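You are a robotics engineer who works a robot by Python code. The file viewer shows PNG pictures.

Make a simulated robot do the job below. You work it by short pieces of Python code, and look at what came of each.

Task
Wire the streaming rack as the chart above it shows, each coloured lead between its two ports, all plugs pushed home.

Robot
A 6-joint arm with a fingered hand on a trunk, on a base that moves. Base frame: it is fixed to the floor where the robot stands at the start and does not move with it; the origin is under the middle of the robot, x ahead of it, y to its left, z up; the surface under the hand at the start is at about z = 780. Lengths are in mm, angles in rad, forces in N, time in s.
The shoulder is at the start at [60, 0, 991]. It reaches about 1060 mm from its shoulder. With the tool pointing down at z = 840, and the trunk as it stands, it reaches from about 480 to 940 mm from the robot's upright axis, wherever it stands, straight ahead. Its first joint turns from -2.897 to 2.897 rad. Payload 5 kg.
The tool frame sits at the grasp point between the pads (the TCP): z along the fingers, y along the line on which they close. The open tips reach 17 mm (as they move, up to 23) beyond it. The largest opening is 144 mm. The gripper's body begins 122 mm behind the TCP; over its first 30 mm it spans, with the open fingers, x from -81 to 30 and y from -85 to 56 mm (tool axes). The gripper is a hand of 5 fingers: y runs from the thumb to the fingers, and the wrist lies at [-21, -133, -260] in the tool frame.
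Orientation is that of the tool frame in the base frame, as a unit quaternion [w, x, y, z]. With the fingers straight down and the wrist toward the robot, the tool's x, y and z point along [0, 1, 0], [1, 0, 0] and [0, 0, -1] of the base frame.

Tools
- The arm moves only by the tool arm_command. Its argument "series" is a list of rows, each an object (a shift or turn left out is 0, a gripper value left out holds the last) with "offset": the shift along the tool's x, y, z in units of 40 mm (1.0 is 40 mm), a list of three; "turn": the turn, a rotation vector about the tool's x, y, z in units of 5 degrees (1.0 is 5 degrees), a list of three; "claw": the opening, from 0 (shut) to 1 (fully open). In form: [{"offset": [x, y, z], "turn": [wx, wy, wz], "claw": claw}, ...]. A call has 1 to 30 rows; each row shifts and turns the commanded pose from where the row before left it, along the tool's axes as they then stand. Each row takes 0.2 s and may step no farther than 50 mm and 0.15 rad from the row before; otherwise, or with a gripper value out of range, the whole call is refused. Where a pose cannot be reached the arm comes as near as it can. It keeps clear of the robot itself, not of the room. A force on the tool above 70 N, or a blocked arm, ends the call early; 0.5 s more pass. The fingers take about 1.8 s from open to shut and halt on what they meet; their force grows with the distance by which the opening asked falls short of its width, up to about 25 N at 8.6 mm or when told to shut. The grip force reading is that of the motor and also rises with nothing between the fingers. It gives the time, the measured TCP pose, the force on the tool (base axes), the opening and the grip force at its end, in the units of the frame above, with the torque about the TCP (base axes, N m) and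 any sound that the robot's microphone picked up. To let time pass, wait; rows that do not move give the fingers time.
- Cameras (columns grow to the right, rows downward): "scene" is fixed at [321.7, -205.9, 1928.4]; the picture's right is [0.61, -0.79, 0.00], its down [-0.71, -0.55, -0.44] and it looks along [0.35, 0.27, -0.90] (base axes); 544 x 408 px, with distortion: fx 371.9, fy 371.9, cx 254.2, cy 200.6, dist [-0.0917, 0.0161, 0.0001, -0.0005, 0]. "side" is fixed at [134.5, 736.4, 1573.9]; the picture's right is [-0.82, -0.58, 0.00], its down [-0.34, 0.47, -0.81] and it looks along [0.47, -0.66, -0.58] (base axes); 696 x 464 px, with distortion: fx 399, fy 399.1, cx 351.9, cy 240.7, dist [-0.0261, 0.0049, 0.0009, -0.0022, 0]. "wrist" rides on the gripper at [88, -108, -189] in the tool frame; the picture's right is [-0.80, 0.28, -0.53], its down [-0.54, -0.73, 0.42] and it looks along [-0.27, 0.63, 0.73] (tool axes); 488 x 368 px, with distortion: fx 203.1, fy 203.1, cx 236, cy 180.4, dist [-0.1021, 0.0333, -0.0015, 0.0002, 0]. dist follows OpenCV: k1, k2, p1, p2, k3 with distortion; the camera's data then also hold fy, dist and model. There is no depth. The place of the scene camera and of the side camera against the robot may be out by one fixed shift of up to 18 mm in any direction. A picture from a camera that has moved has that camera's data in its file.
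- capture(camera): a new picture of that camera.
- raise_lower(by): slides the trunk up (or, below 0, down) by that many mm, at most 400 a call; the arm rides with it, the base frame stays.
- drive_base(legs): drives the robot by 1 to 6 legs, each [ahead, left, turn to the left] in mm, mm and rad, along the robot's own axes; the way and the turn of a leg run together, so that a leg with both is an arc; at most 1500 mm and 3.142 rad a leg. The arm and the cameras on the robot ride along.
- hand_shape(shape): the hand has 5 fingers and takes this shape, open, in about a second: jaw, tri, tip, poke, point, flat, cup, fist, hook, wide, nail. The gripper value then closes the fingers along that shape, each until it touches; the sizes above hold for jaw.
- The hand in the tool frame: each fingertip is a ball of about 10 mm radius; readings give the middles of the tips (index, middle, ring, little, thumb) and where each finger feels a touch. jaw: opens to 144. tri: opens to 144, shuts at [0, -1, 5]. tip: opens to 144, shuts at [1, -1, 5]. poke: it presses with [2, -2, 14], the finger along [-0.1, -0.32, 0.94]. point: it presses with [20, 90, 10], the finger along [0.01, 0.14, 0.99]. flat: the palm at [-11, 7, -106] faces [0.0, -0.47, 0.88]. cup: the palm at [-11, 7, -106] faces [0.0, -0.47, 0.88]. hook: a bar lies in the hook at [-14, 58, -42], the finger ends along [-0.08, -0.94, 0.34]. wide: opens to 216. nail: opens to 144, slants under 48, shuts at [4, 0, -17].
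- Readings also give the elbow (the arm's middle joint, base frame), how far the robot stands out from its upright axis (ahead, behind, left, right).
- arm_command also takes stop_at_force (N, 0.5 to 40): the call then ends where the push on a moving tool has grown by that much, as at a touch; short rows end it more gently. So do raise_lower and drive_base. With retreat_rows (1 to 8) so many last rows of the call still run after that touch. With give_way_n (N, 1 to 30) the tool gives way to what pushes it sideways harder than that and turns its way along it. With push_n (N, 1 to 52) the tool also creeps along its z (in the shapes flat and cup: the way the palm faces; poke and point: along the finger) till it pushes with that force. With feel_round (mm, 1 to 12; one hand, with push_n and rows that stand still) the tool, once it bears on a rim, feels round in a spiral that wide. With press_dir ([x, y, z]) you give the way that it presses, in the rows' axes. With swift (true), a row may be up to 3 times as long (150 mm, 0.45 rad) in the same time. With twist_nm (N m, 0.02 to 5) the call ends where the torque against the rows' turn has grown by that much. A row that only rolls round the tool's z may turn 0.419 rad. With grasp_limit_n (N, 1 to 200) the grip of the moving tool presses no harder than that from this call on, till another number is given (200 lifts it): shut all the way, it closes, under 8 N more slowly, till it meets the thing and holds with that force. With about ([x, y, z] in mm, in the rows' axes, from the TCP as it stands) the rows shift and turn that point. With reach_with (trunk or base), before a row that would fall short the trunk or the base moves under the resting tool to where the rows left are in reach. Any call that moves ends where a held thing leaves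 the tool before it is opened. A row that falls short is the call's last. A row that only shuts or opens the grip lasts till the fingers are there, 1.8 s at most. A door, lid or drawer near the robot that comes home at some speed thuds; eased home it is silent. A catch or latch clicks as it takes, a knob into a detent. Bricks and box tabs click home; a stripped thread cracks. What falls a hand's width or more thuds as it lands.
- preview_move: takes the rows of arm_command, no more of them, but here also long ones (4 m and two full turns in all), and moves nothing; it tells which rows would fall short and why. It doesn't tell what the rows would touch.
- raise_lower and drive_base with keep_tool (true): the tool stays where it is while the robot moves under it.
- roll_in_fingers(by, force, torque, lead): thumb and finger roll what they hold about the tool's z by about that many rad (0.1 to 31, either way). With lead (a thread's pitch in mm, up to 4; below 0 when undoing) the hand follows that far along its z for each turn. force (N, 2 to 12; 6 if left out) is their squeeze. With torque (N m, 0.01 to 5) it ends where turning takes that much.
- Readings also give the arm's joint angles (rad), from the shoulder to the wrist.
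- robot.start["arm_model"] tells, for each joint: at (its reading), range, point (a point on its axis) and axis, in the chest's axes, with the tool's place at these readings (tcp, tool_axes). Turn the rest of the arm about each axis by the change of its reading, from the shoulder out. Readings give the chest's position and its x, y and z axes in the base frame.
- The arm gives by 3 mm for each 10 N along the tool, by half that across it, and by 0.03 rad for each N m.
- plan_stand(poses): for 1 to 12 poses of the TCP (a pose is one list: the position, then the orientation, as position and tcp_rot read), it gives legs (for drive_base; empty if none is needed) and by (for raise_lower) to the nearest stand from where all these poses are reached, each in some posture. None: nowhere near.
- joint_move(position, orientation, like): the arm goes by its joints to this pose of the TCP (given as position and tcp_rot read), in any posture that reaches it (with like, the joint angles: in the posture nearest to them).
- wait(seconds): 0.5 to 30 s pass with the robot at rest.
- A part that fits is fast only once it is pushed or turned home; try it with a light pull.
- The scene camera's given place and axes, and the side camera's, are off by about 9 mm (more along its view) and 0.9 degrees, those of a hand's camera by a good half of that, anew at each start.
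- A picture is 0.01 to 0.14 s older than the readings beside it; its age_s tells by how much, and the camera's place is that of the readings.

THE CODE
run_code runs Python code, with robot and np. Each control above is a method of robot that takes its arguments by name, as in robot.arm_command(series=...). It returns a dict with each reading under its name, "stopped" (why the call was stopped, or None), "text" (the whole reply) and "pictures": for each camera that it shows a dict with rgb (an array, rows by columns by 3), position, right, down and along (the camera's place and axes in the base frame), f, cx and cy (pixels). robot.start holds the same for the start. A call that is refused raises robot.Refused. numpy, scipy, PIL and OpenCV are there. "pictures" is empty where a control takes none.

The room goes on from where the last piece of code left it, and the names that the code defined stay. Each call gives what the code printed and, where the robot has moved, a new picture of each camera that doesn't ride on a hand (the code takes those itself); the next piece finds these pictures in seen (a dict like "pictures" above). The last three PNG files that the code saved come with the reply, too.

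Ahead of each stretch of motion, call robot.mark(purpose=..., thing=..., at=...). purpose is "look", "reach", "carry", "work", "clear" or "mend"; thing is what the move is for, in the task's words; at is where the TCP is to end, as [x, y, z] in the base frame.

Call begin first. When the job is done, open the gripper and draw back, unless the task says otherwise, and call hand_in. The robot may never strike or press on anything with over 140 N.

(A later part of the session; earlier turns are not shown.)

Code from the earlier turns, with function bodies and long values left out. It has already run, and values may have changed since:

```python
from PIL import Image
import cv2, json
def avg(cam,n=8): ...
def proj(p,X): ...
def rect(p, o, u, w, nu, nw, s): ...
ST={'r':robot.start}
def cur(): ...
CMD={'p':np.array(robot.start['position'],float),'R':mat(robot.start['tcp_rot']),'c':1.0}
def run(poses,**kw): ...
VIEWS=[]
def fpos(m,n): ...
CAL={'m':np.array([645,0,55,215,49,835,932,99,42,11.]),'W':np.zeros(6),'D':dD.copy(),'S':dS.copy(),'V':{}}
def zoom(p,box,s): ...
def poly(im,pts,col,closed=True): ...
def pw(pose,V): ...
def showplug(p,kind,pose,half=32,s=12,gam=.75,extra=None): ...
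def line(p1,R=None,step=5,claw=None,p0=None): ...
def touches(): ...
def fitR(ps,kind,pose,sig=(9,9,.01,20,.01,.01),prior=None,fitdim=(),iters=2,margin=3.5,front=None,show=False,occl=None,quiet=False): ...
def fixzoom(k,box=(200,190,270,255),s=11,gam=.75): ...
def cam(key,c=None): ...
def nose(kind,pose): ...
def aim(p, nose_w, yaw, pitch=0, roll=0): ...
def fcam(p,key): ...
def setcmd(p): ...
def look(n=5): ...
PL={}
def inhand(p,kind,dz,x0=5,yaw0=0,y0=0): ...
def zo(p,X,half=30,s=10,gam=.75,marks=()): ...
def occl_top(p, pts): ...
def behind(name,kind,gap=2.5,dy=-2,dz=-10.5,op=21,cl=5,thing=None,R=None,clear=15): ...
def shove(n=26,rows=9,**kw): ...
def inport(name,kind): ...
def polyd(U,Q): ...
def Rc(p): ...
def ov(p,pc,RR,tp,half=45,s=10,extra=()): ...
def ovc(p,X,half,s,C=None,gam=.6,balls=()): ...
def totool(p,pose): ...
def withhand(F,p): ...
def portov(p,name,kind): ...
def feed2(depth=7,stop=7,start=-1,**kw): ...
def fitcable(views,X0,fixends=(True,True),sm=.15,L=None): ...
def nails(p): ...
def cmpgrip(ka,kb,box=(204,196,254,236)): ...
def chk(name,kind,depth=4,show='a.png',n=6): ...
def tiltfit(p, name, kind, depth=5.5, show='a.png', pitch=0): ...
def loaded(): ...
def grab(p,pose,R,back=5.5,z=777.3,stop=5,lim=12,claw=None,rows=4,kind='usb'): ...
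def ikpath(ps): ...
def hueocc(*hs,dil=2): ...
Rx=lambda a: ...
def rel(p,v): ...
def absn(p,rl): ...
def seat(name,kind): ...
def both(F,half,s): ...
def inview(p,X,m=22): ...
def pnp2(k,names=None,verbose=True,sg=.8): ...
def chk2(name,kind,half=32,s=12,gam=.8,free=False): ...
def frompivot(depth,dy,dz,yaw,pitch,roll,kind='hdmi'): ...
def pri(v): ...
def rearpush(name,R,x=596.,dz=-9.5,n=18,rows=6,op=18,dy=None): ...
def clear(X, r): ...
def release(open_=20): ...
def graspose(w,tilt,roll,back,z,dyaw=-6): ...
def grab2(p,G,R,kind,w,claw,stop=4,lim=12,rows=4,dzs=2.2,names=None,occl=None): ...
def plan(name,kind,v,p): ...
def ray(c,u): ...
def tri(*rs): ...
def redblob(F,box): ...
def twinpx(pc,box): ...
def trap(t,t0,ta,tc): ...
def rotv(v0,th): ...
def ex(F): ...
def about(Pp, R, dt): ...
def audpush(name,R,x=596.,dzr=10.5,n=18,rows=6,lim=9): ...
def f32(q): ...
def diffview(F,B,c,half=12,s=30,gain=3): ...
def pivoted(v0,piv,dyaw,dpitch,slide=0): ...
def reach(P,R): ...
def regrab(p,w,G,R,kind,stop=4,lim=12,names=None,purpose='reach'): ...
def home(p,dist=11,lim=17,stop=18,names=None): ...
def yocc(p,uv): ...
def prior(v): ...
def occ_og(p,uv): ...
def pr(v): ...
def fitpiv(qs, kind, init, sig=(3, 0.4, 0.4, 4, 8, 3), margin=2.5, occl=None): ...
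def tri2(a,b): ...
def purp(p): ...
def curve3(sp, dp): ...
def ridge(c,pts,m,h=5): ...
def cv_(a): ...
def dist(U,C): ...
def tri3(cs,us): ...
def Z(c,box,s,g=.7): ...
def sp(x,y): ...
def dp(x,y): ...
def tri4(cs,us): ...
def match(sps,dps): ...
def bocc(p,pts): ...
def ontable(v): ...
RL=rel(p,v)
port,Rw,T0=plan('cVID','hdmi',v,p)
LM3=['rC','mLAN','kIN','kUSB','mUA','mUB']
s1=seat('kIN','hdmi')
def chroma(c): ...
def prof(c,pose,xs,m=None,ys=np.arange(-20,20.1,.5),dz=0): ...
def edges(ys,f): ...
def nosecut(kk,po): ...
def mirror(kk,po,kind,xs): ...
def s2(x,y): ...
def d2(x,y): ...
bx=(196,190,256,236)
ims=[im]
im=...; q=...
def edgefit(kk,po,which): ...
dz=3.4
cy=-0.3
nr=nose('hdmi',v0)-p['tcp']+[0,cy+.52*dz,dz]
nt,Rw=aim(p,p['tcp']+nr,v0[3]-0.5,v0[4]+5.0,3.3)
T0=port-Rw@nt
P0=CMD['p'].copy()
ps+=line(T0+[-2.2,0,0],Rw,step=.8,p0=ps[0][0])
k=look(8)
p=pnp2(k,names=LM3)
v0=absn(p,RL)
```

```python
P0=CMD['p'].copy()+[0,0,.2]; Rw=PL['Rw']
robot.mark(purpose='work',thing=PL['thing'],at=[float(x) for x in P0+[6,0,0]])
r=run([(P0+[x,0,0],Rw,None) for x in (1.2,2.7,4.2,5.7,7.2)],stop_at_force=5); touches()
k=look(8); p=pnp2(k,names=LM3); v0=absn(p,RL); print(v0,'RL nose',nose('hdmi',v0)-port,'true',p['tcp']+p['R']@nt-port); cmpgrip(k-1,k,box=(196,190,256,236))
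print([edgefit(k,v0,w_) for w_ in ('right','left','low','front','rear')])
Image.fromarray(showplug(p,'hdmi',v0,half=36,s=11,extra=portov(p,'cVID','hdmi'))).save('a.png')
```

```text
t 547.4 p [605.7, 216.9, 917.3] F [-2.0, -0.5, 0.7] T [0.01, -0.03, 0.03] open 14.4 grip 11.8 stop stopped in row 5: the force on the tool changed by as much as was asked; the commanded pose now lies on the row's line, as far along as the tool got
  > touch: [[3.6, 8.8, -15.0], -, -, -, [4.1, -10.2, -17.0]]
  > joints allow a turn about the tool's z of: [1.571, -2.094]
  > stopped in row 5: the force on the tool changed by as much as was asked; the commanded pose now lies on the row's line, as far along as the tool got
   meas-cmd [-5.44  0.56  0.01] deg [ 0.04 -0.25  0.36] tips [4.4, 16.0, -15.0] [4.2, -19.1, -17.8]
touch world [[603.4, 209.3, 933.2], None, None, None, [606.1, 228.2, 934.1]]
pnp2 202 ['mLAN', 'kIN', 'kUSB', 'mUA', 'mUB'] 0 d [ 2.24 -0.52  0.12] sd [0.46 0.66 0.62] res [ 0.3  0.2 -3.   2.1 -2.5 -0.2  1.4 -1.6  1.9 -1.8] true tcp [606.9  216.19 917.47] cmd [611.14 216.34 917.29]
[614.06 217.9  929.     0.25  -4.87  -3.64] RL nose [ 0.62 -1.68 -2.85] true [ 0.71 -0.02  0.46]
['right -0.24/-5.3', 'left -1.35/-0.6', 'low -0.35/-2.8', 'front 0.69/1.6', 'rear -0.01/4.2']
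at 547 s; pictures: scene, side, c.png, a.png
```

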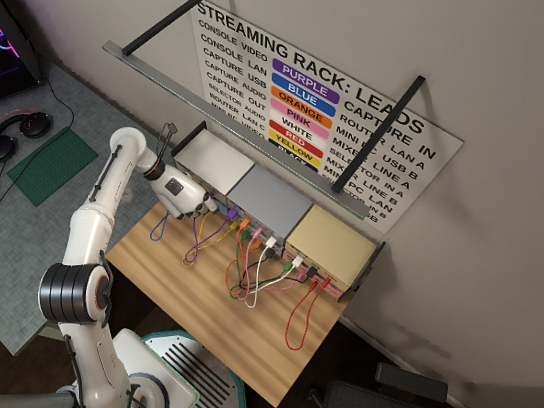

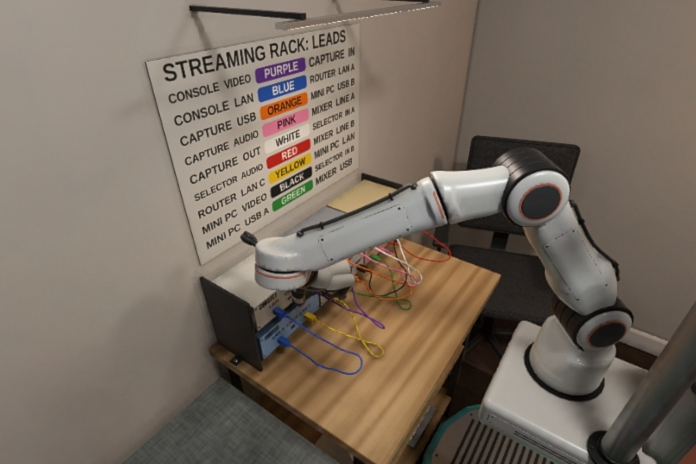

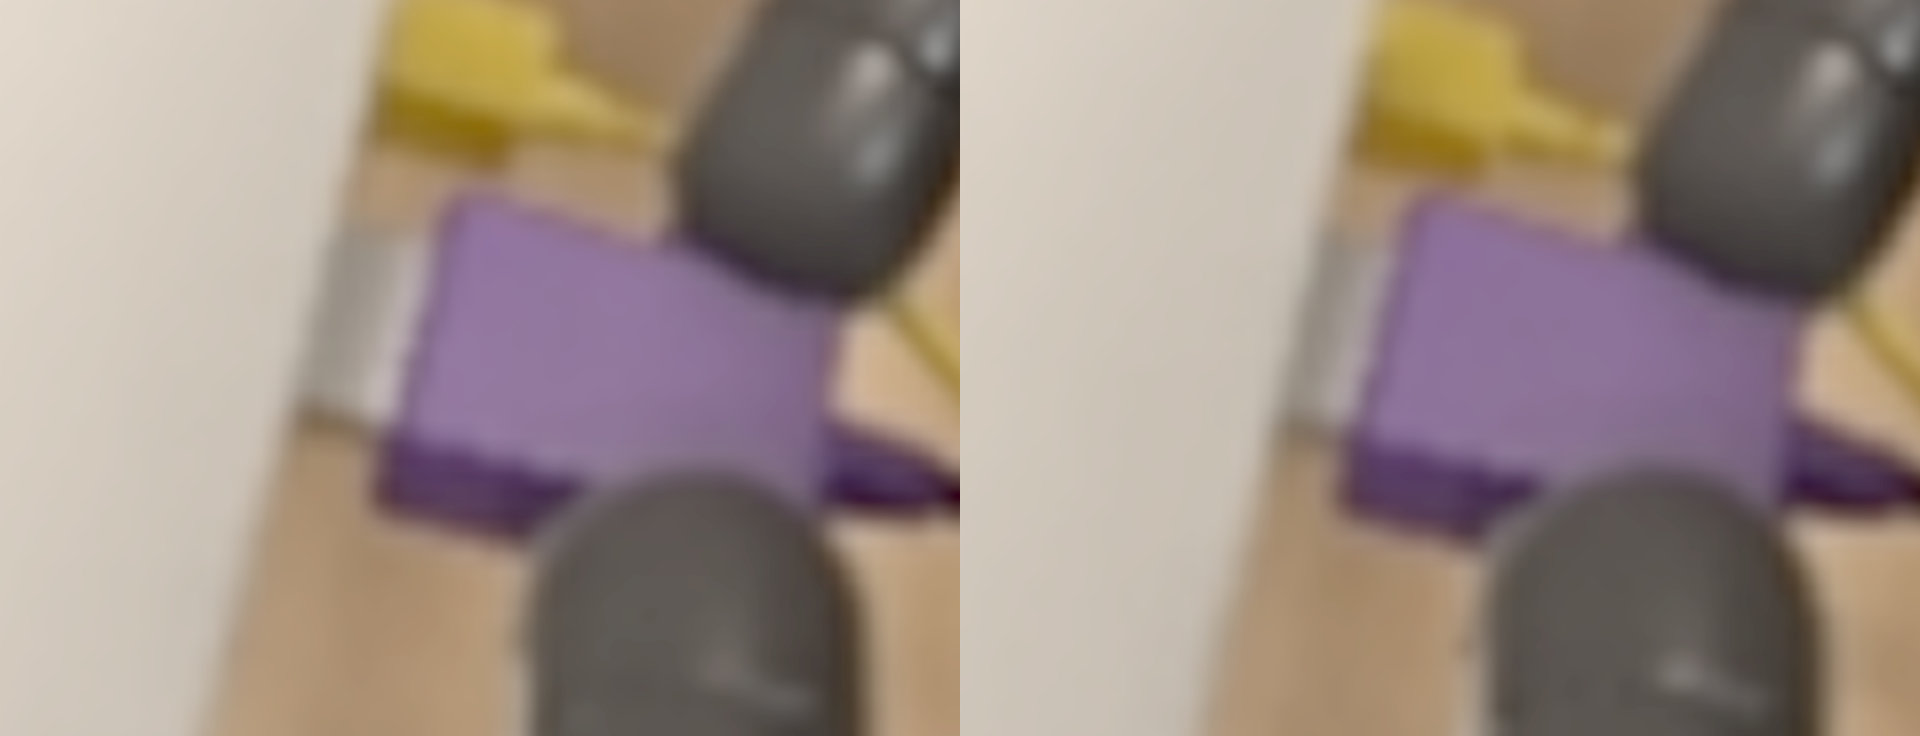

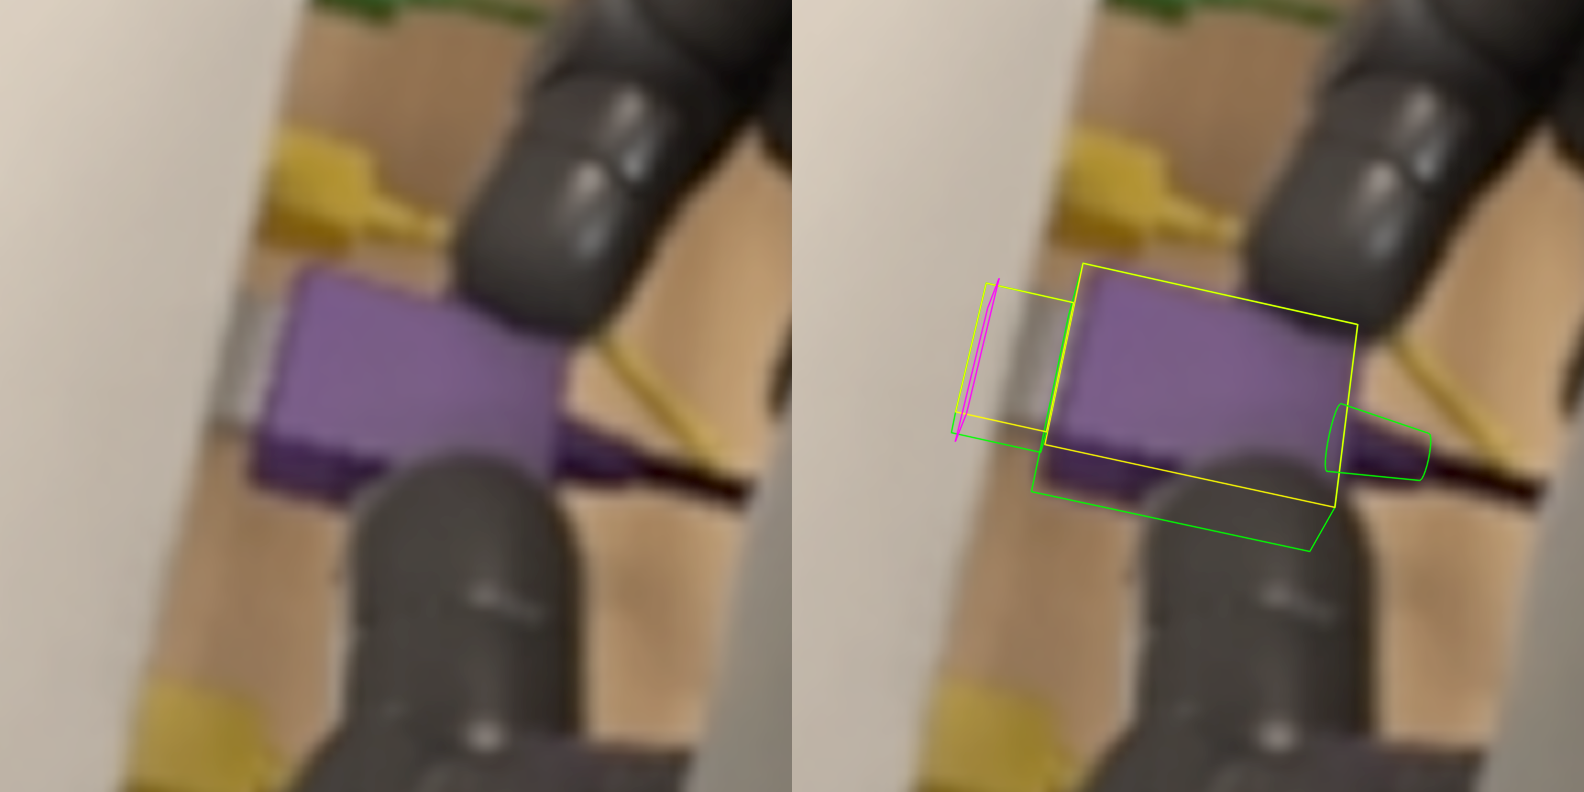

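```python
def stack(name,ks):
    X=fpos(CAL['m'],name); acc=[]
    for kk in ks:
        q=cam(kk)
        if not inview(q,X,14): continue
        yy,zz=np.meshgrid(np.arange(14,-14,-.05),np.arange(8,-8,-.05)); P=np.c_[np.full(yy.size,X[0]),X[1]+yy.ravel(),X[2]+zz.ravel()]
        uv=proj(q,P).astype(np.float32); im=cv2.remap(f32(q).mean(2).astype(np.float32),uv[:,0].reshape(yy.shape),uv[:,1].reshape(yy.shape),cv2.INTER_CUBIC)
        im=im/np.median(im); 
        if im.min()<.45: acc.append(im)
    print(name,len(acc)); return np.mean(acc,0)
ks=list(range(183,195))
A=[stack(n_,ks) for n_ in ('cVID','cUSB','rB')]
row1=np.hstack([np.clip(a*200,0,255) for a in A]); row2=np.hstack([np.clip((a-a.min())*1500,0,255) for a in A])
Image.fromarray(np.vstack([row1,row2]).astype(np.uint8)).save('a.png')
print(nosecut(168,fitR([cam(168)],'hdmi',np.r_[cam(168)['tcp'][:2]+cam(168)['R'][:2,0]*8,786.9,np.degrees(np.arctan2(cam(168)['R'][1,0],cam(168)['R'][0,0]))+6,0,0])), nosecut(170,np.array([609.4,129.2,930.6,0,0,0])))
Image.fromarray(np.vstack([np.hstack([fixzoom(166,(190,165,290,245),9,.6),fixzoom(167,(190,165,290,245),9,.6)]),np.hstack([fixzoom(189,(100,165,200,245),9,.6),fixzoom(184,(90,165,190,245),9,.6)])])).save('b.png')
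```

```text
cVID 11
cUSB 10
rB 12
hdmi pose [531.72 383.17 786.9    6.77  -0.    -0.  ] sd [0.04 0.04 0.01 0.18 0.01 0.01] rms 1.12 {}
(np.float64(-7.25), np.float64(7.0)) (np.float64(10.0), np.float64(7.75))
at 547 s; pictures: a.png, b.png
```

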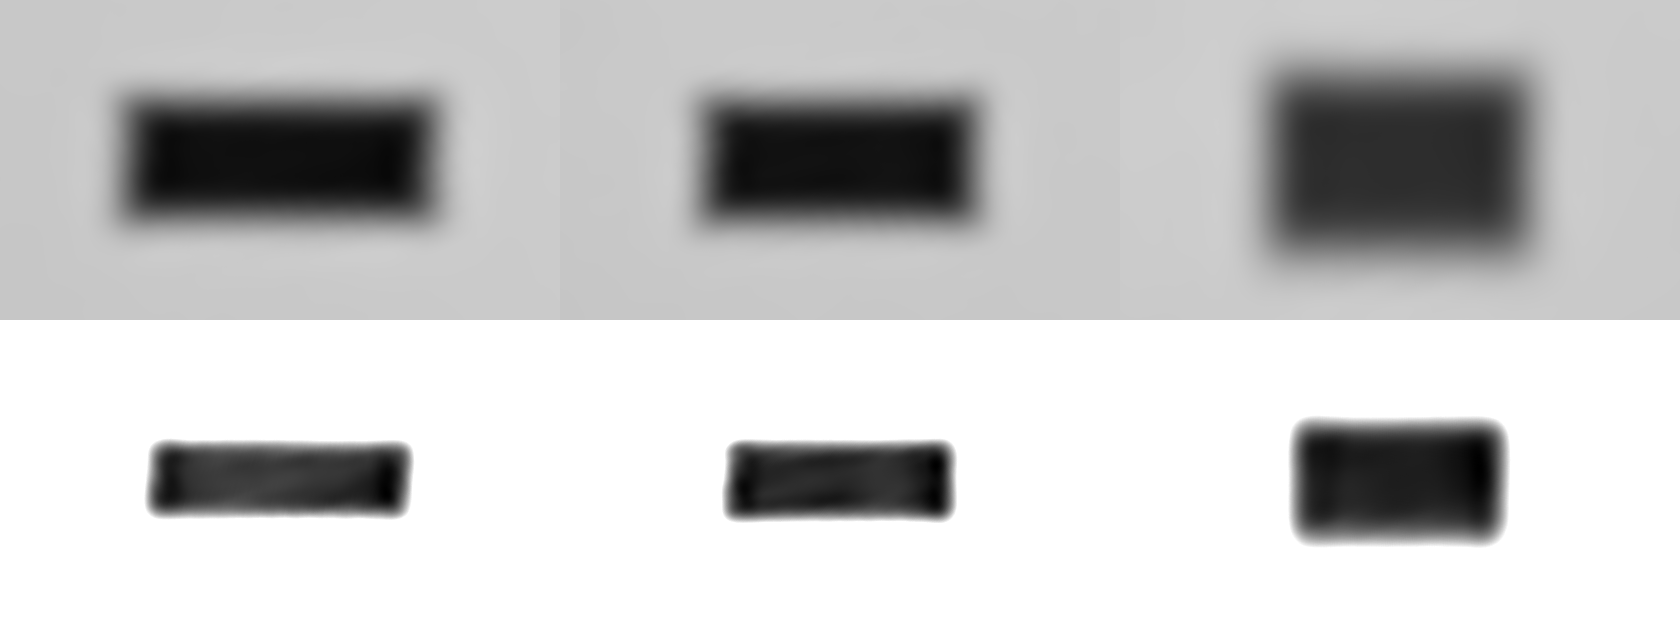

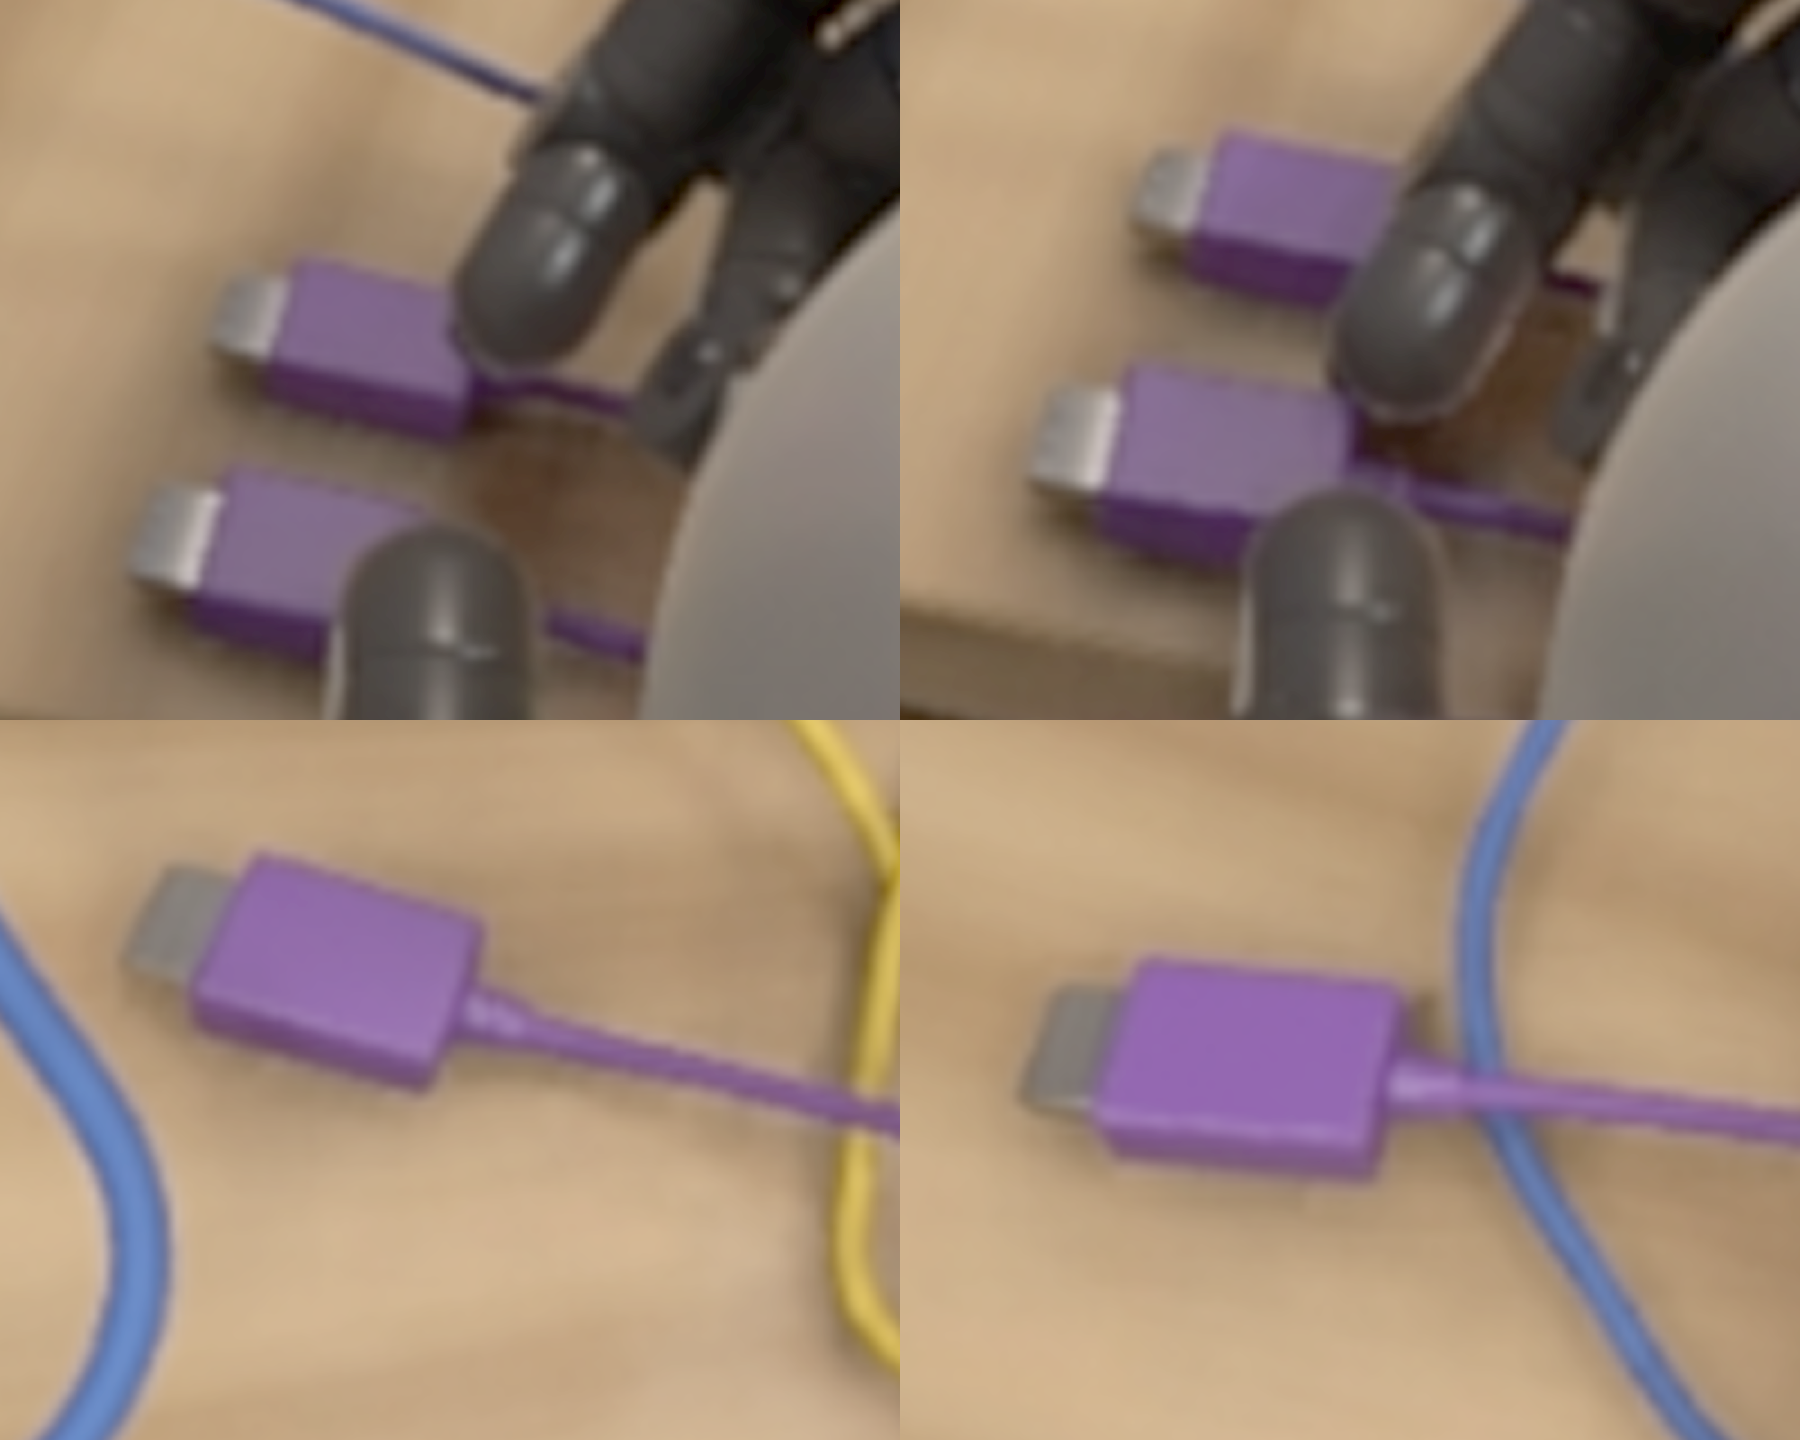

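```python
import inspect
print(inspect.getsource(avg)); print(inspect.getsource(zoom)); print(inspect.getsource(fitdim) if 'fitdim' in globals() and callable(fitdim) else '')
Sp=fcam(avg('scene',8),'S'); Dp=fcam(avg('side',8),'D')
ims=[]
for c,h in((Sp,28),(Dp,28),(p,36)):
    u=proj(c,port+[-12,0,0])[0]; box=(int(u[0]-h),int(u[1]-h),int(u[0]-h)+2*h,int(u[1]-h)+2*h)
    im,T_=zoom(c,box,int(672/(2*h))); im=(255*(im/255.)**.7).astype(np.uint8)
    poly(im,T_(proj(c,[port+[0,a*15.5/2,b_*5.9/2] for a,b_ in((1,1),(1,-1),(-1,-1),(-1,1))])),(0,255,0))
    ims.append(cv2.resize(im,(672,672)))
Image.fromarray(np.hstack(ims)).save('a.png')
Image.fromarray(cv2.resize(p['rgb'],None,fx=3,fy=3,interpolation=cv2.INTER_CUBIC)).save('b.png')
Image.fromarray(cv2.resize(Dp['rgb'],None,fx=2,fy=2,interpolation=cv2.INTER_CUBIC)).save('c.png')
```

```text
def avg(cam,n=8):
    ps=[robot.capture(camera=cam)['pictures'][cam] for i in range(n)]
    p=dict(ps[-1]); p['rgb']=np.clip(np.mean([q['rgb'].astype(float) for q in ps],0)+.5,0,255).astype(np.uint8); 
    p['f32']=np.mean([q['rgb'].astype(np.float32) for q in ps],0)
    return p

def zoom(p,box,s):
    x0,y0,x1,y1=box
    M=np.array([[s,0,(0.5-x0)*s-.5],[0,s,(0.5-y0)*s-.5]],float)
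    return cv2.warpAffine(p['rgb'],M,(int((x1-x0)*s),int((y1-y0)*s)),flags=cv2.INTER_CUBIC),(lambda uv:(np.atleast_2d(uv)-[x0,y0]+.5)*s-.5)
at 547 s; pictures: b.png, c.png
```

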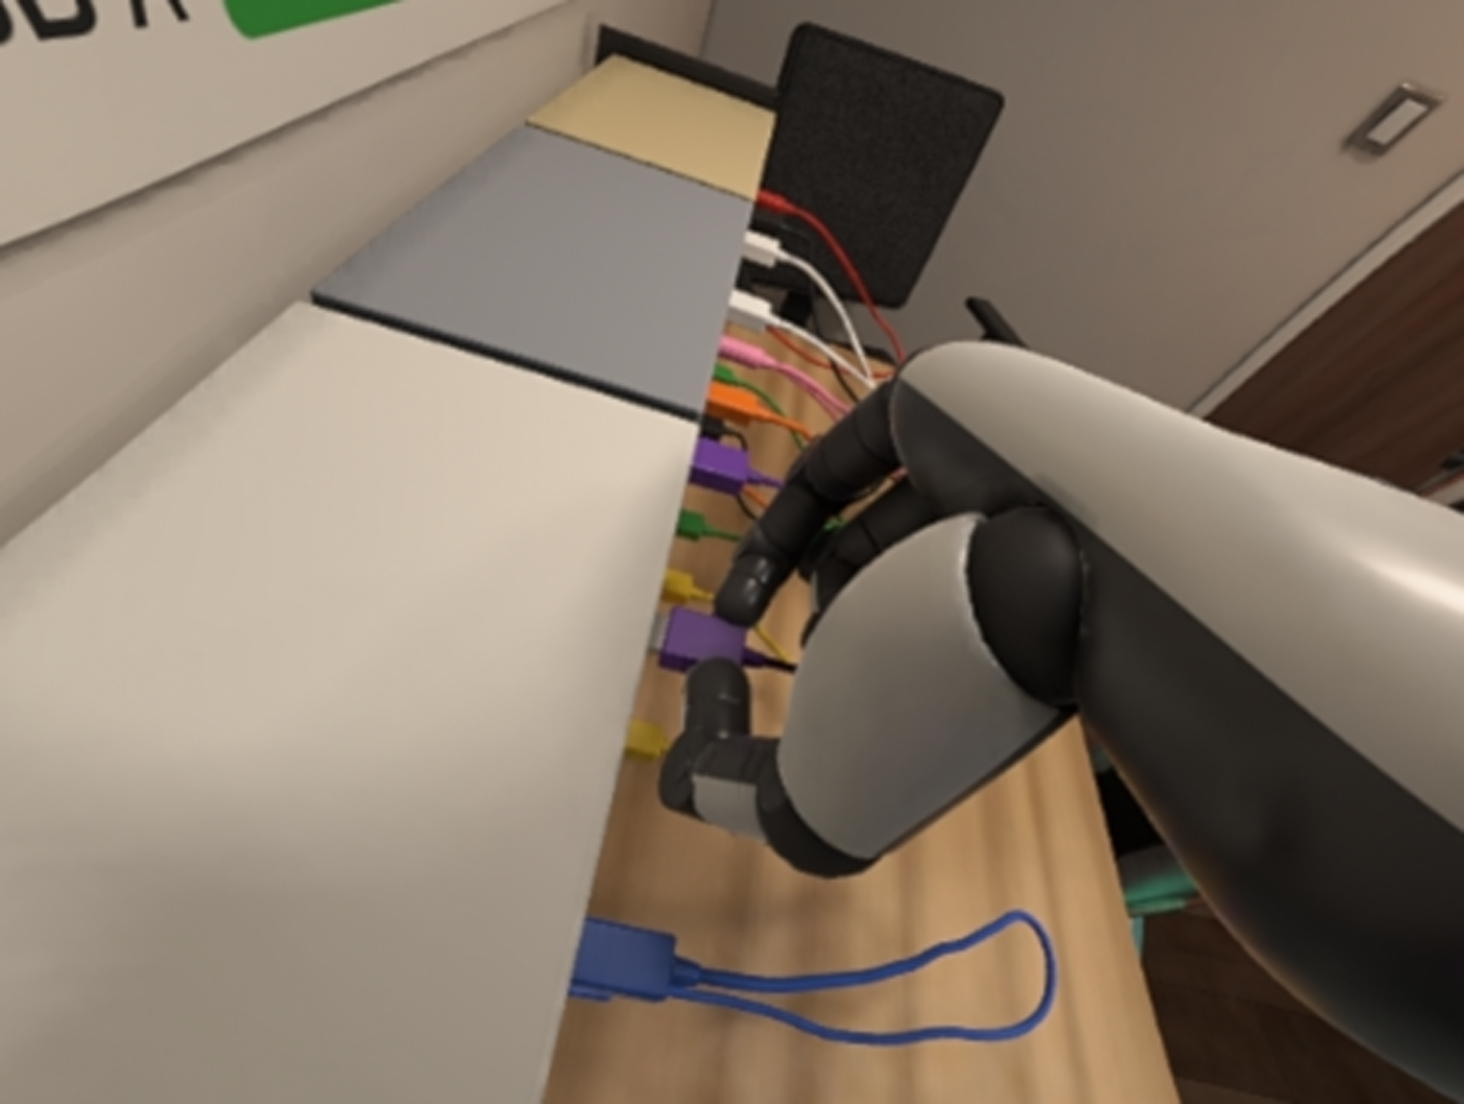

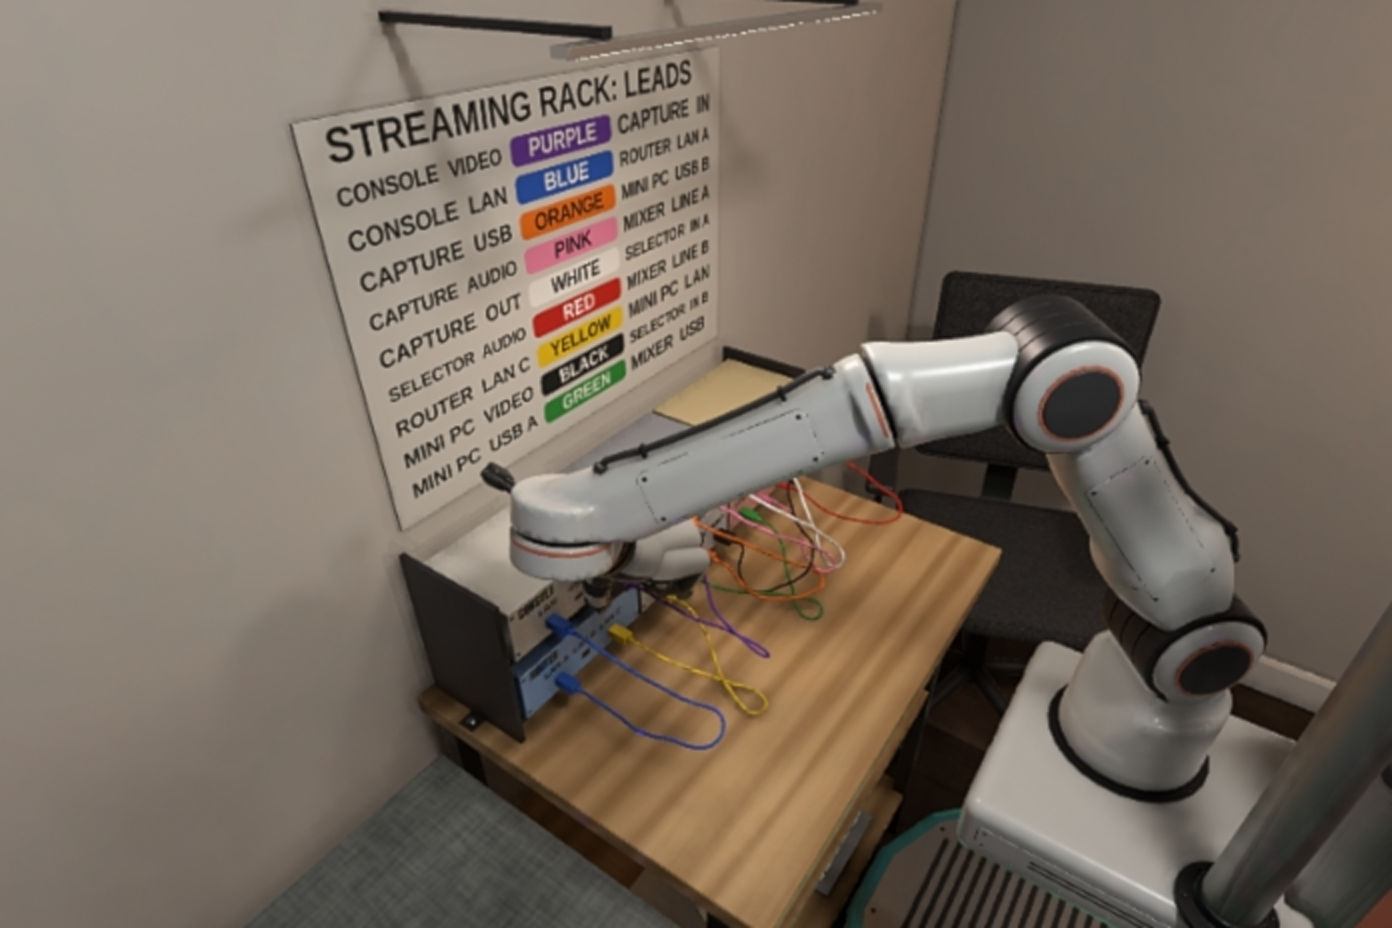

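View /tmp/a.png

```text
The path /tmp/a.png does not exist. Please provide a valid path.
```

```python
import os; print(os.getcwd())
Image.fromarray(np.hstack([cv2.resize(i,(500,500)) for i in ims])).save('a.png')
print(ST['r']['text'])
```

```text
/workdir/runs/start0
time: 547.4
position: [605.7, 216.9, 917.3]
tcp_rot: [0.04, 0.985, -0.069, 0.153]
contact_force: [-2.0, -0.5, 0.7]
torque: [0.01, -0.03, 0.03]
opening: 14.4
grasp_force: 11.8
shape: nail
fingertips: [[4.4, 16.0, -15.0], [-11.2, -3.0, -83.6], [-35.2, -6.2, -92.9], [-51.5, -8.1, -100.1], [4.2, -19.1, -17.8]]
touch: [[3.6, 8.8, -15.0], -, -, -, [4.1, -10.2, -17.0]]
joint angles: [-0.677, 0.515, 0.0, 1.468, -1.274, 1.901, 2.032]
elbow: [222.8, 130.4, 1280.2]
joints allow a turn about the tool's z of: [1.571, -2.094]
trunk travel left (down, up): [-400.0, 190.0]
robot x, y, heading: [1.4, 0.7, -0.003]
stands out: [663.0, 319.0, 437.0, 319.0]
chest position: [0.3, 1.7, 990.5]
chest axes: [[1.0, 0.0, -0.0008], [0.0, 1.0, -0.0014], [0.0008, 0.0014, 1.0]]
stopped in row 5: the force on the tool changed by as much as was asked; the commanded pose now lies on the row's line, as far along as the tool got
at 547 s; pictures: a.png
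```

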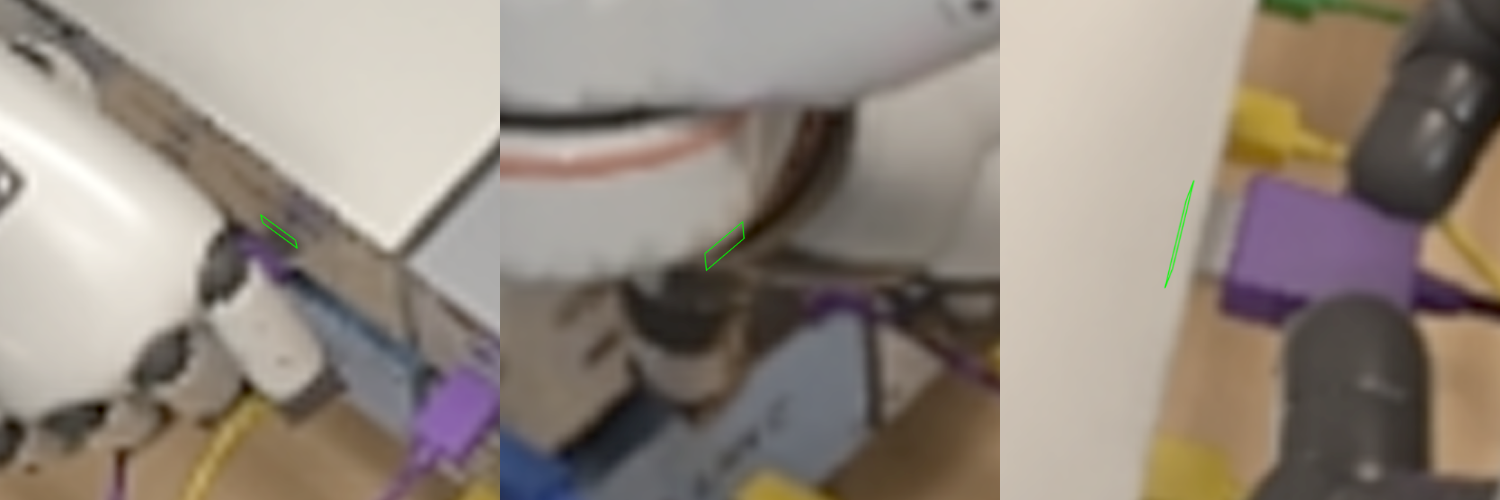

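```python
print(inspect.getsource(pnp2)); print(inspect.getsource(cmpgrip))
print(p['tcp'],cur()[0],CMD['p'],PL['T0'],absn(p,RL))
print(LM3)
setcmd(p)
G=p['tcp']+[-2.2,1.4,1.0]
robot.mark(purpose='mend',thing=PL['thing'],at=[float(x) for x in G])
r=run([(p['tcp']+[-1.8,0.2,0.1],CMD['R'],None),(G,CMD['R'],None)]); touches()
k=look(8); pb=pnp2(k,names=LM3); cmpgrip(202,k,box=(196,190,256,236)); print(k,pb['tcp'],absn(pb,RL))
```

```text
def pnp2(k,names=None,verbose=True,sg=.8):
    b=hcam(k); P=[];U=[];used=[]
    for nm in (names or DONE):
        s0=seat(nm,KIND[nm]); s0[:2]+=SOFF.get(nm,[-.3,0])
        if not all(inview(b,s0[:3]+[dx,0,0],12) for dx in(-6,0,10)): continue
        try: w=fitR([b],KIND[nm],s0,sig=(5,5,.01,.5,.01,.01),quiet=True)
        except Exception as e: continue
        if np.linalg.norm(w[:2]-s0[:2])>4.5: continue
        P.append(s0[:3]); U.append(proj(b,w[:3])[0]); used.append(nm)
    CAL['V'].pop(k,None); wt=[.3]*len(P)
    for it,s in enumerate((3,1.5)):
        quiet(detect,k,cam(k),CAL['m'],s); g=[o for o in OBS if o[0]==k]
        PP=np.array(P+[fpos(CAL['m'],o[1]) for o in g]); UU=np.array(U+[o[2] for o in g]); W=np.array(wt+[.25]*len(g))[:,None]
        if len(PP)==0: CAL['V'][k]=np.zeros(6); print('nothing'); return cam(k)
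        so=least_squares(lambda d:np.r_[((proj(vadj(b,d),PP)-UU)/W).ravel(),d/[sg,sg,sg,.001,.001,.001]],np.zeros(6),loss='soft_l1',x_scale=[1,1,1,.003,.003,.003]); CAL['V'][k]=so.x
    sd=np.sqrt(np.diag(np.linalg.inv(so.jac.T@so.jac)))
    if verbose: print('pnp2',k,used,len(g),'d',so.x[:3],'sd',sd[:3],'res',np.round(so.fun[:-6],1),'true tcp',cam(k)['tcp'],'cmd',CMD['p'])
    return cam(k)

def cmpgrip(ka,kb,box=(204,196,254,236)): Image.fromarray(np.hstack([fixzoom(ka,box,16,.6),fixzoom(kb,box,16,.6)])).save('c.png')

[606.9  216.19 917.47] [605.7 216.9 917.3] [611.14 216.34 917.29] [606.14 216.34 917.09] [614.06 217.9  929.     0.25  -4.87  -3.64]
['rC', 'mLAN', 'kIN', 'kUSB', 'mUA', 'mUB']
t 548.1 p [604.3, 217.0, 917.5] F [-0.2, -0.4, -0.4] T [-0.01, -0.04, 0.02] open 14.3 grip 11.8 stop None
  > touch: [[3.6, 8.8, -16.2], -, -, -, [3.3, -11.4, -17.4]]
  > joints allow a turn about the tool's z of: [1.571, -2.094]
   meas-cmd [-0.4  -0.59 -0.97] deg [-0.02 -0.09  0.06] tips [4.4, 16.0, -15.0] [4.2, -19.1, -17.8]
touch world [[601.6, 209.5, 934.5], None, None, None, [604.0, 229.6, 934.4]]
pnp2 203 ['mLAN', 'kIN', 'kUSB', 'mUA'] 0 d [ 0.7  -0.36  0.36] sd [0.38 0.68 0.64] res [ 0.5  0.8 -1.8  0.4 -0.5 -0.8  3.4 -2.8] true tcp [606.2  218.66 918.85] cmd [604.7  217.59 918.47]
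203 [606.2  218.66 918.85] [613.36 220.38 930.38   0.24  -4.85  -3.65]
at 548 s; pictures: scene, side, c.png
```

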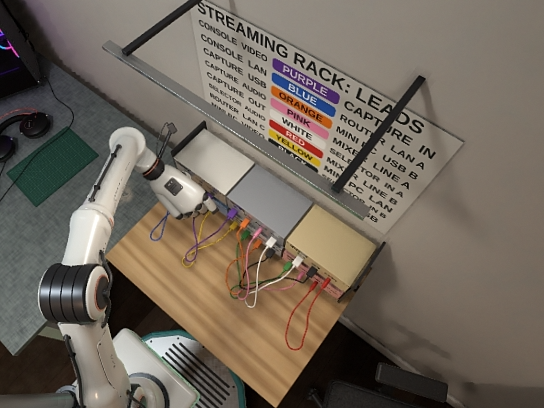

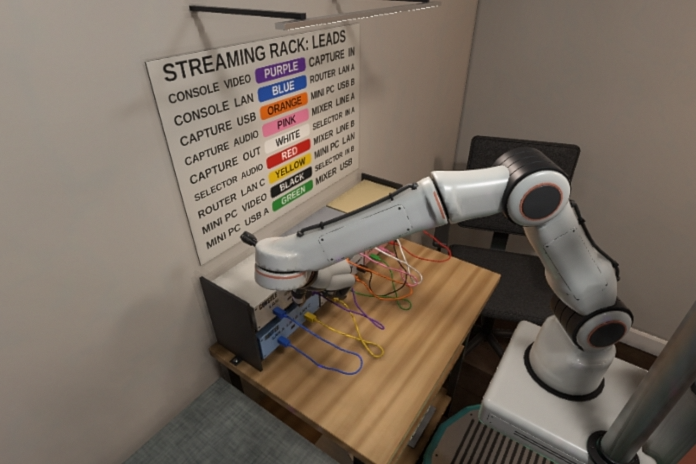

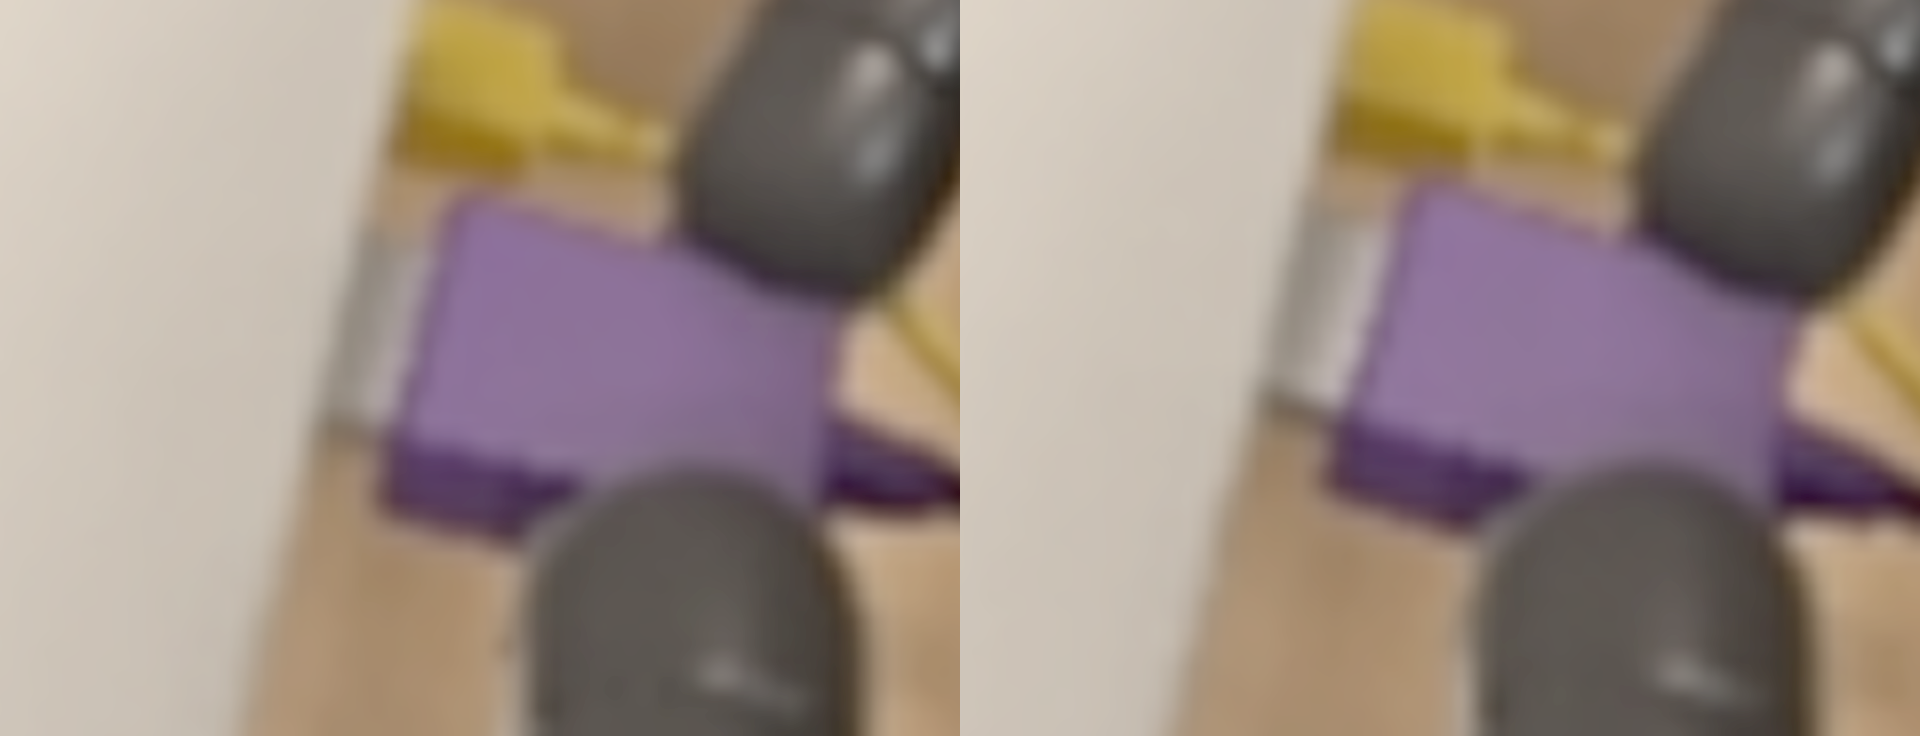

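```python
for kk in range(193,204):
    v=VIEWS[kk]; print(kk,v['tcp'],cam(kk)['tcp'],v['tips'][0],v['tips'][4])
rows=[np.hstack([fixzoom(kk,(208,196,256,236),9,.6) for kk in ks]) for ks in((196,197,198,199),(200,201,202,203))]
Image.fromarray(np.vstack(rows)).save('a.png')
```

```text
193 [482.4  237.07 787.1 ] [483.58 238.94 787.84] [  2.8  26.9 -16.2] [  3.4 -27.8 -18.5]
194 [482.9  237.2  776.04] [484.55 238.44 777.17] [  4.4  17.5 -15.3] [  4.1 -19.8 -17.5]
195 [591.44 217.91 918.42] [591.98 217.58 918.87] [  4.4  16.  -15. ] [  4.1 -19.8 -17.5]
196 [602.93 219.62 916.56] [602.78 219.44 917.54] [  4.4  16.  -15. ] [  4.1 -19.8 -17.5]
197 [606.05 218.23 916.81] [606.94 218.77 917.06] [  4.4  16.  -15. ] [  2.8 -18.6 -18.2]
198 [606.18 219.49 918.49] [607.83 219.37 919.02] [  4.4  16.  -15. ] [  2.8 -18.6 -18.2]
199 [603.35 218.65 915.82] [605.36 217.6  917.06] [  4.4  16.  -15. ] [  2.8 -18.6 -18.2]
200 [605.44 217.15 917.56] [607.35 217.58 917.27] [  4.4  16.  -15. ] [  2.8 -18.6 -18.2]
201 [603.96 217.98 916.  ] [605.79 217.2  916.29] [  4.4  16.  -15. ] [  2.8 -18.6 -18.2]
202 [604.67 216.7  917.35] [606.9  216.19 917.47] [  4.4  16.  -15. ] [  4.2 -19.1 -17.8]
203 [605.5  219.02 918.49] [606.2  218.66 918.85] [  4.4  16.  -15. ] [  4.2 -19.1 -17.8]
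at 548 s; pictures: a.png
```

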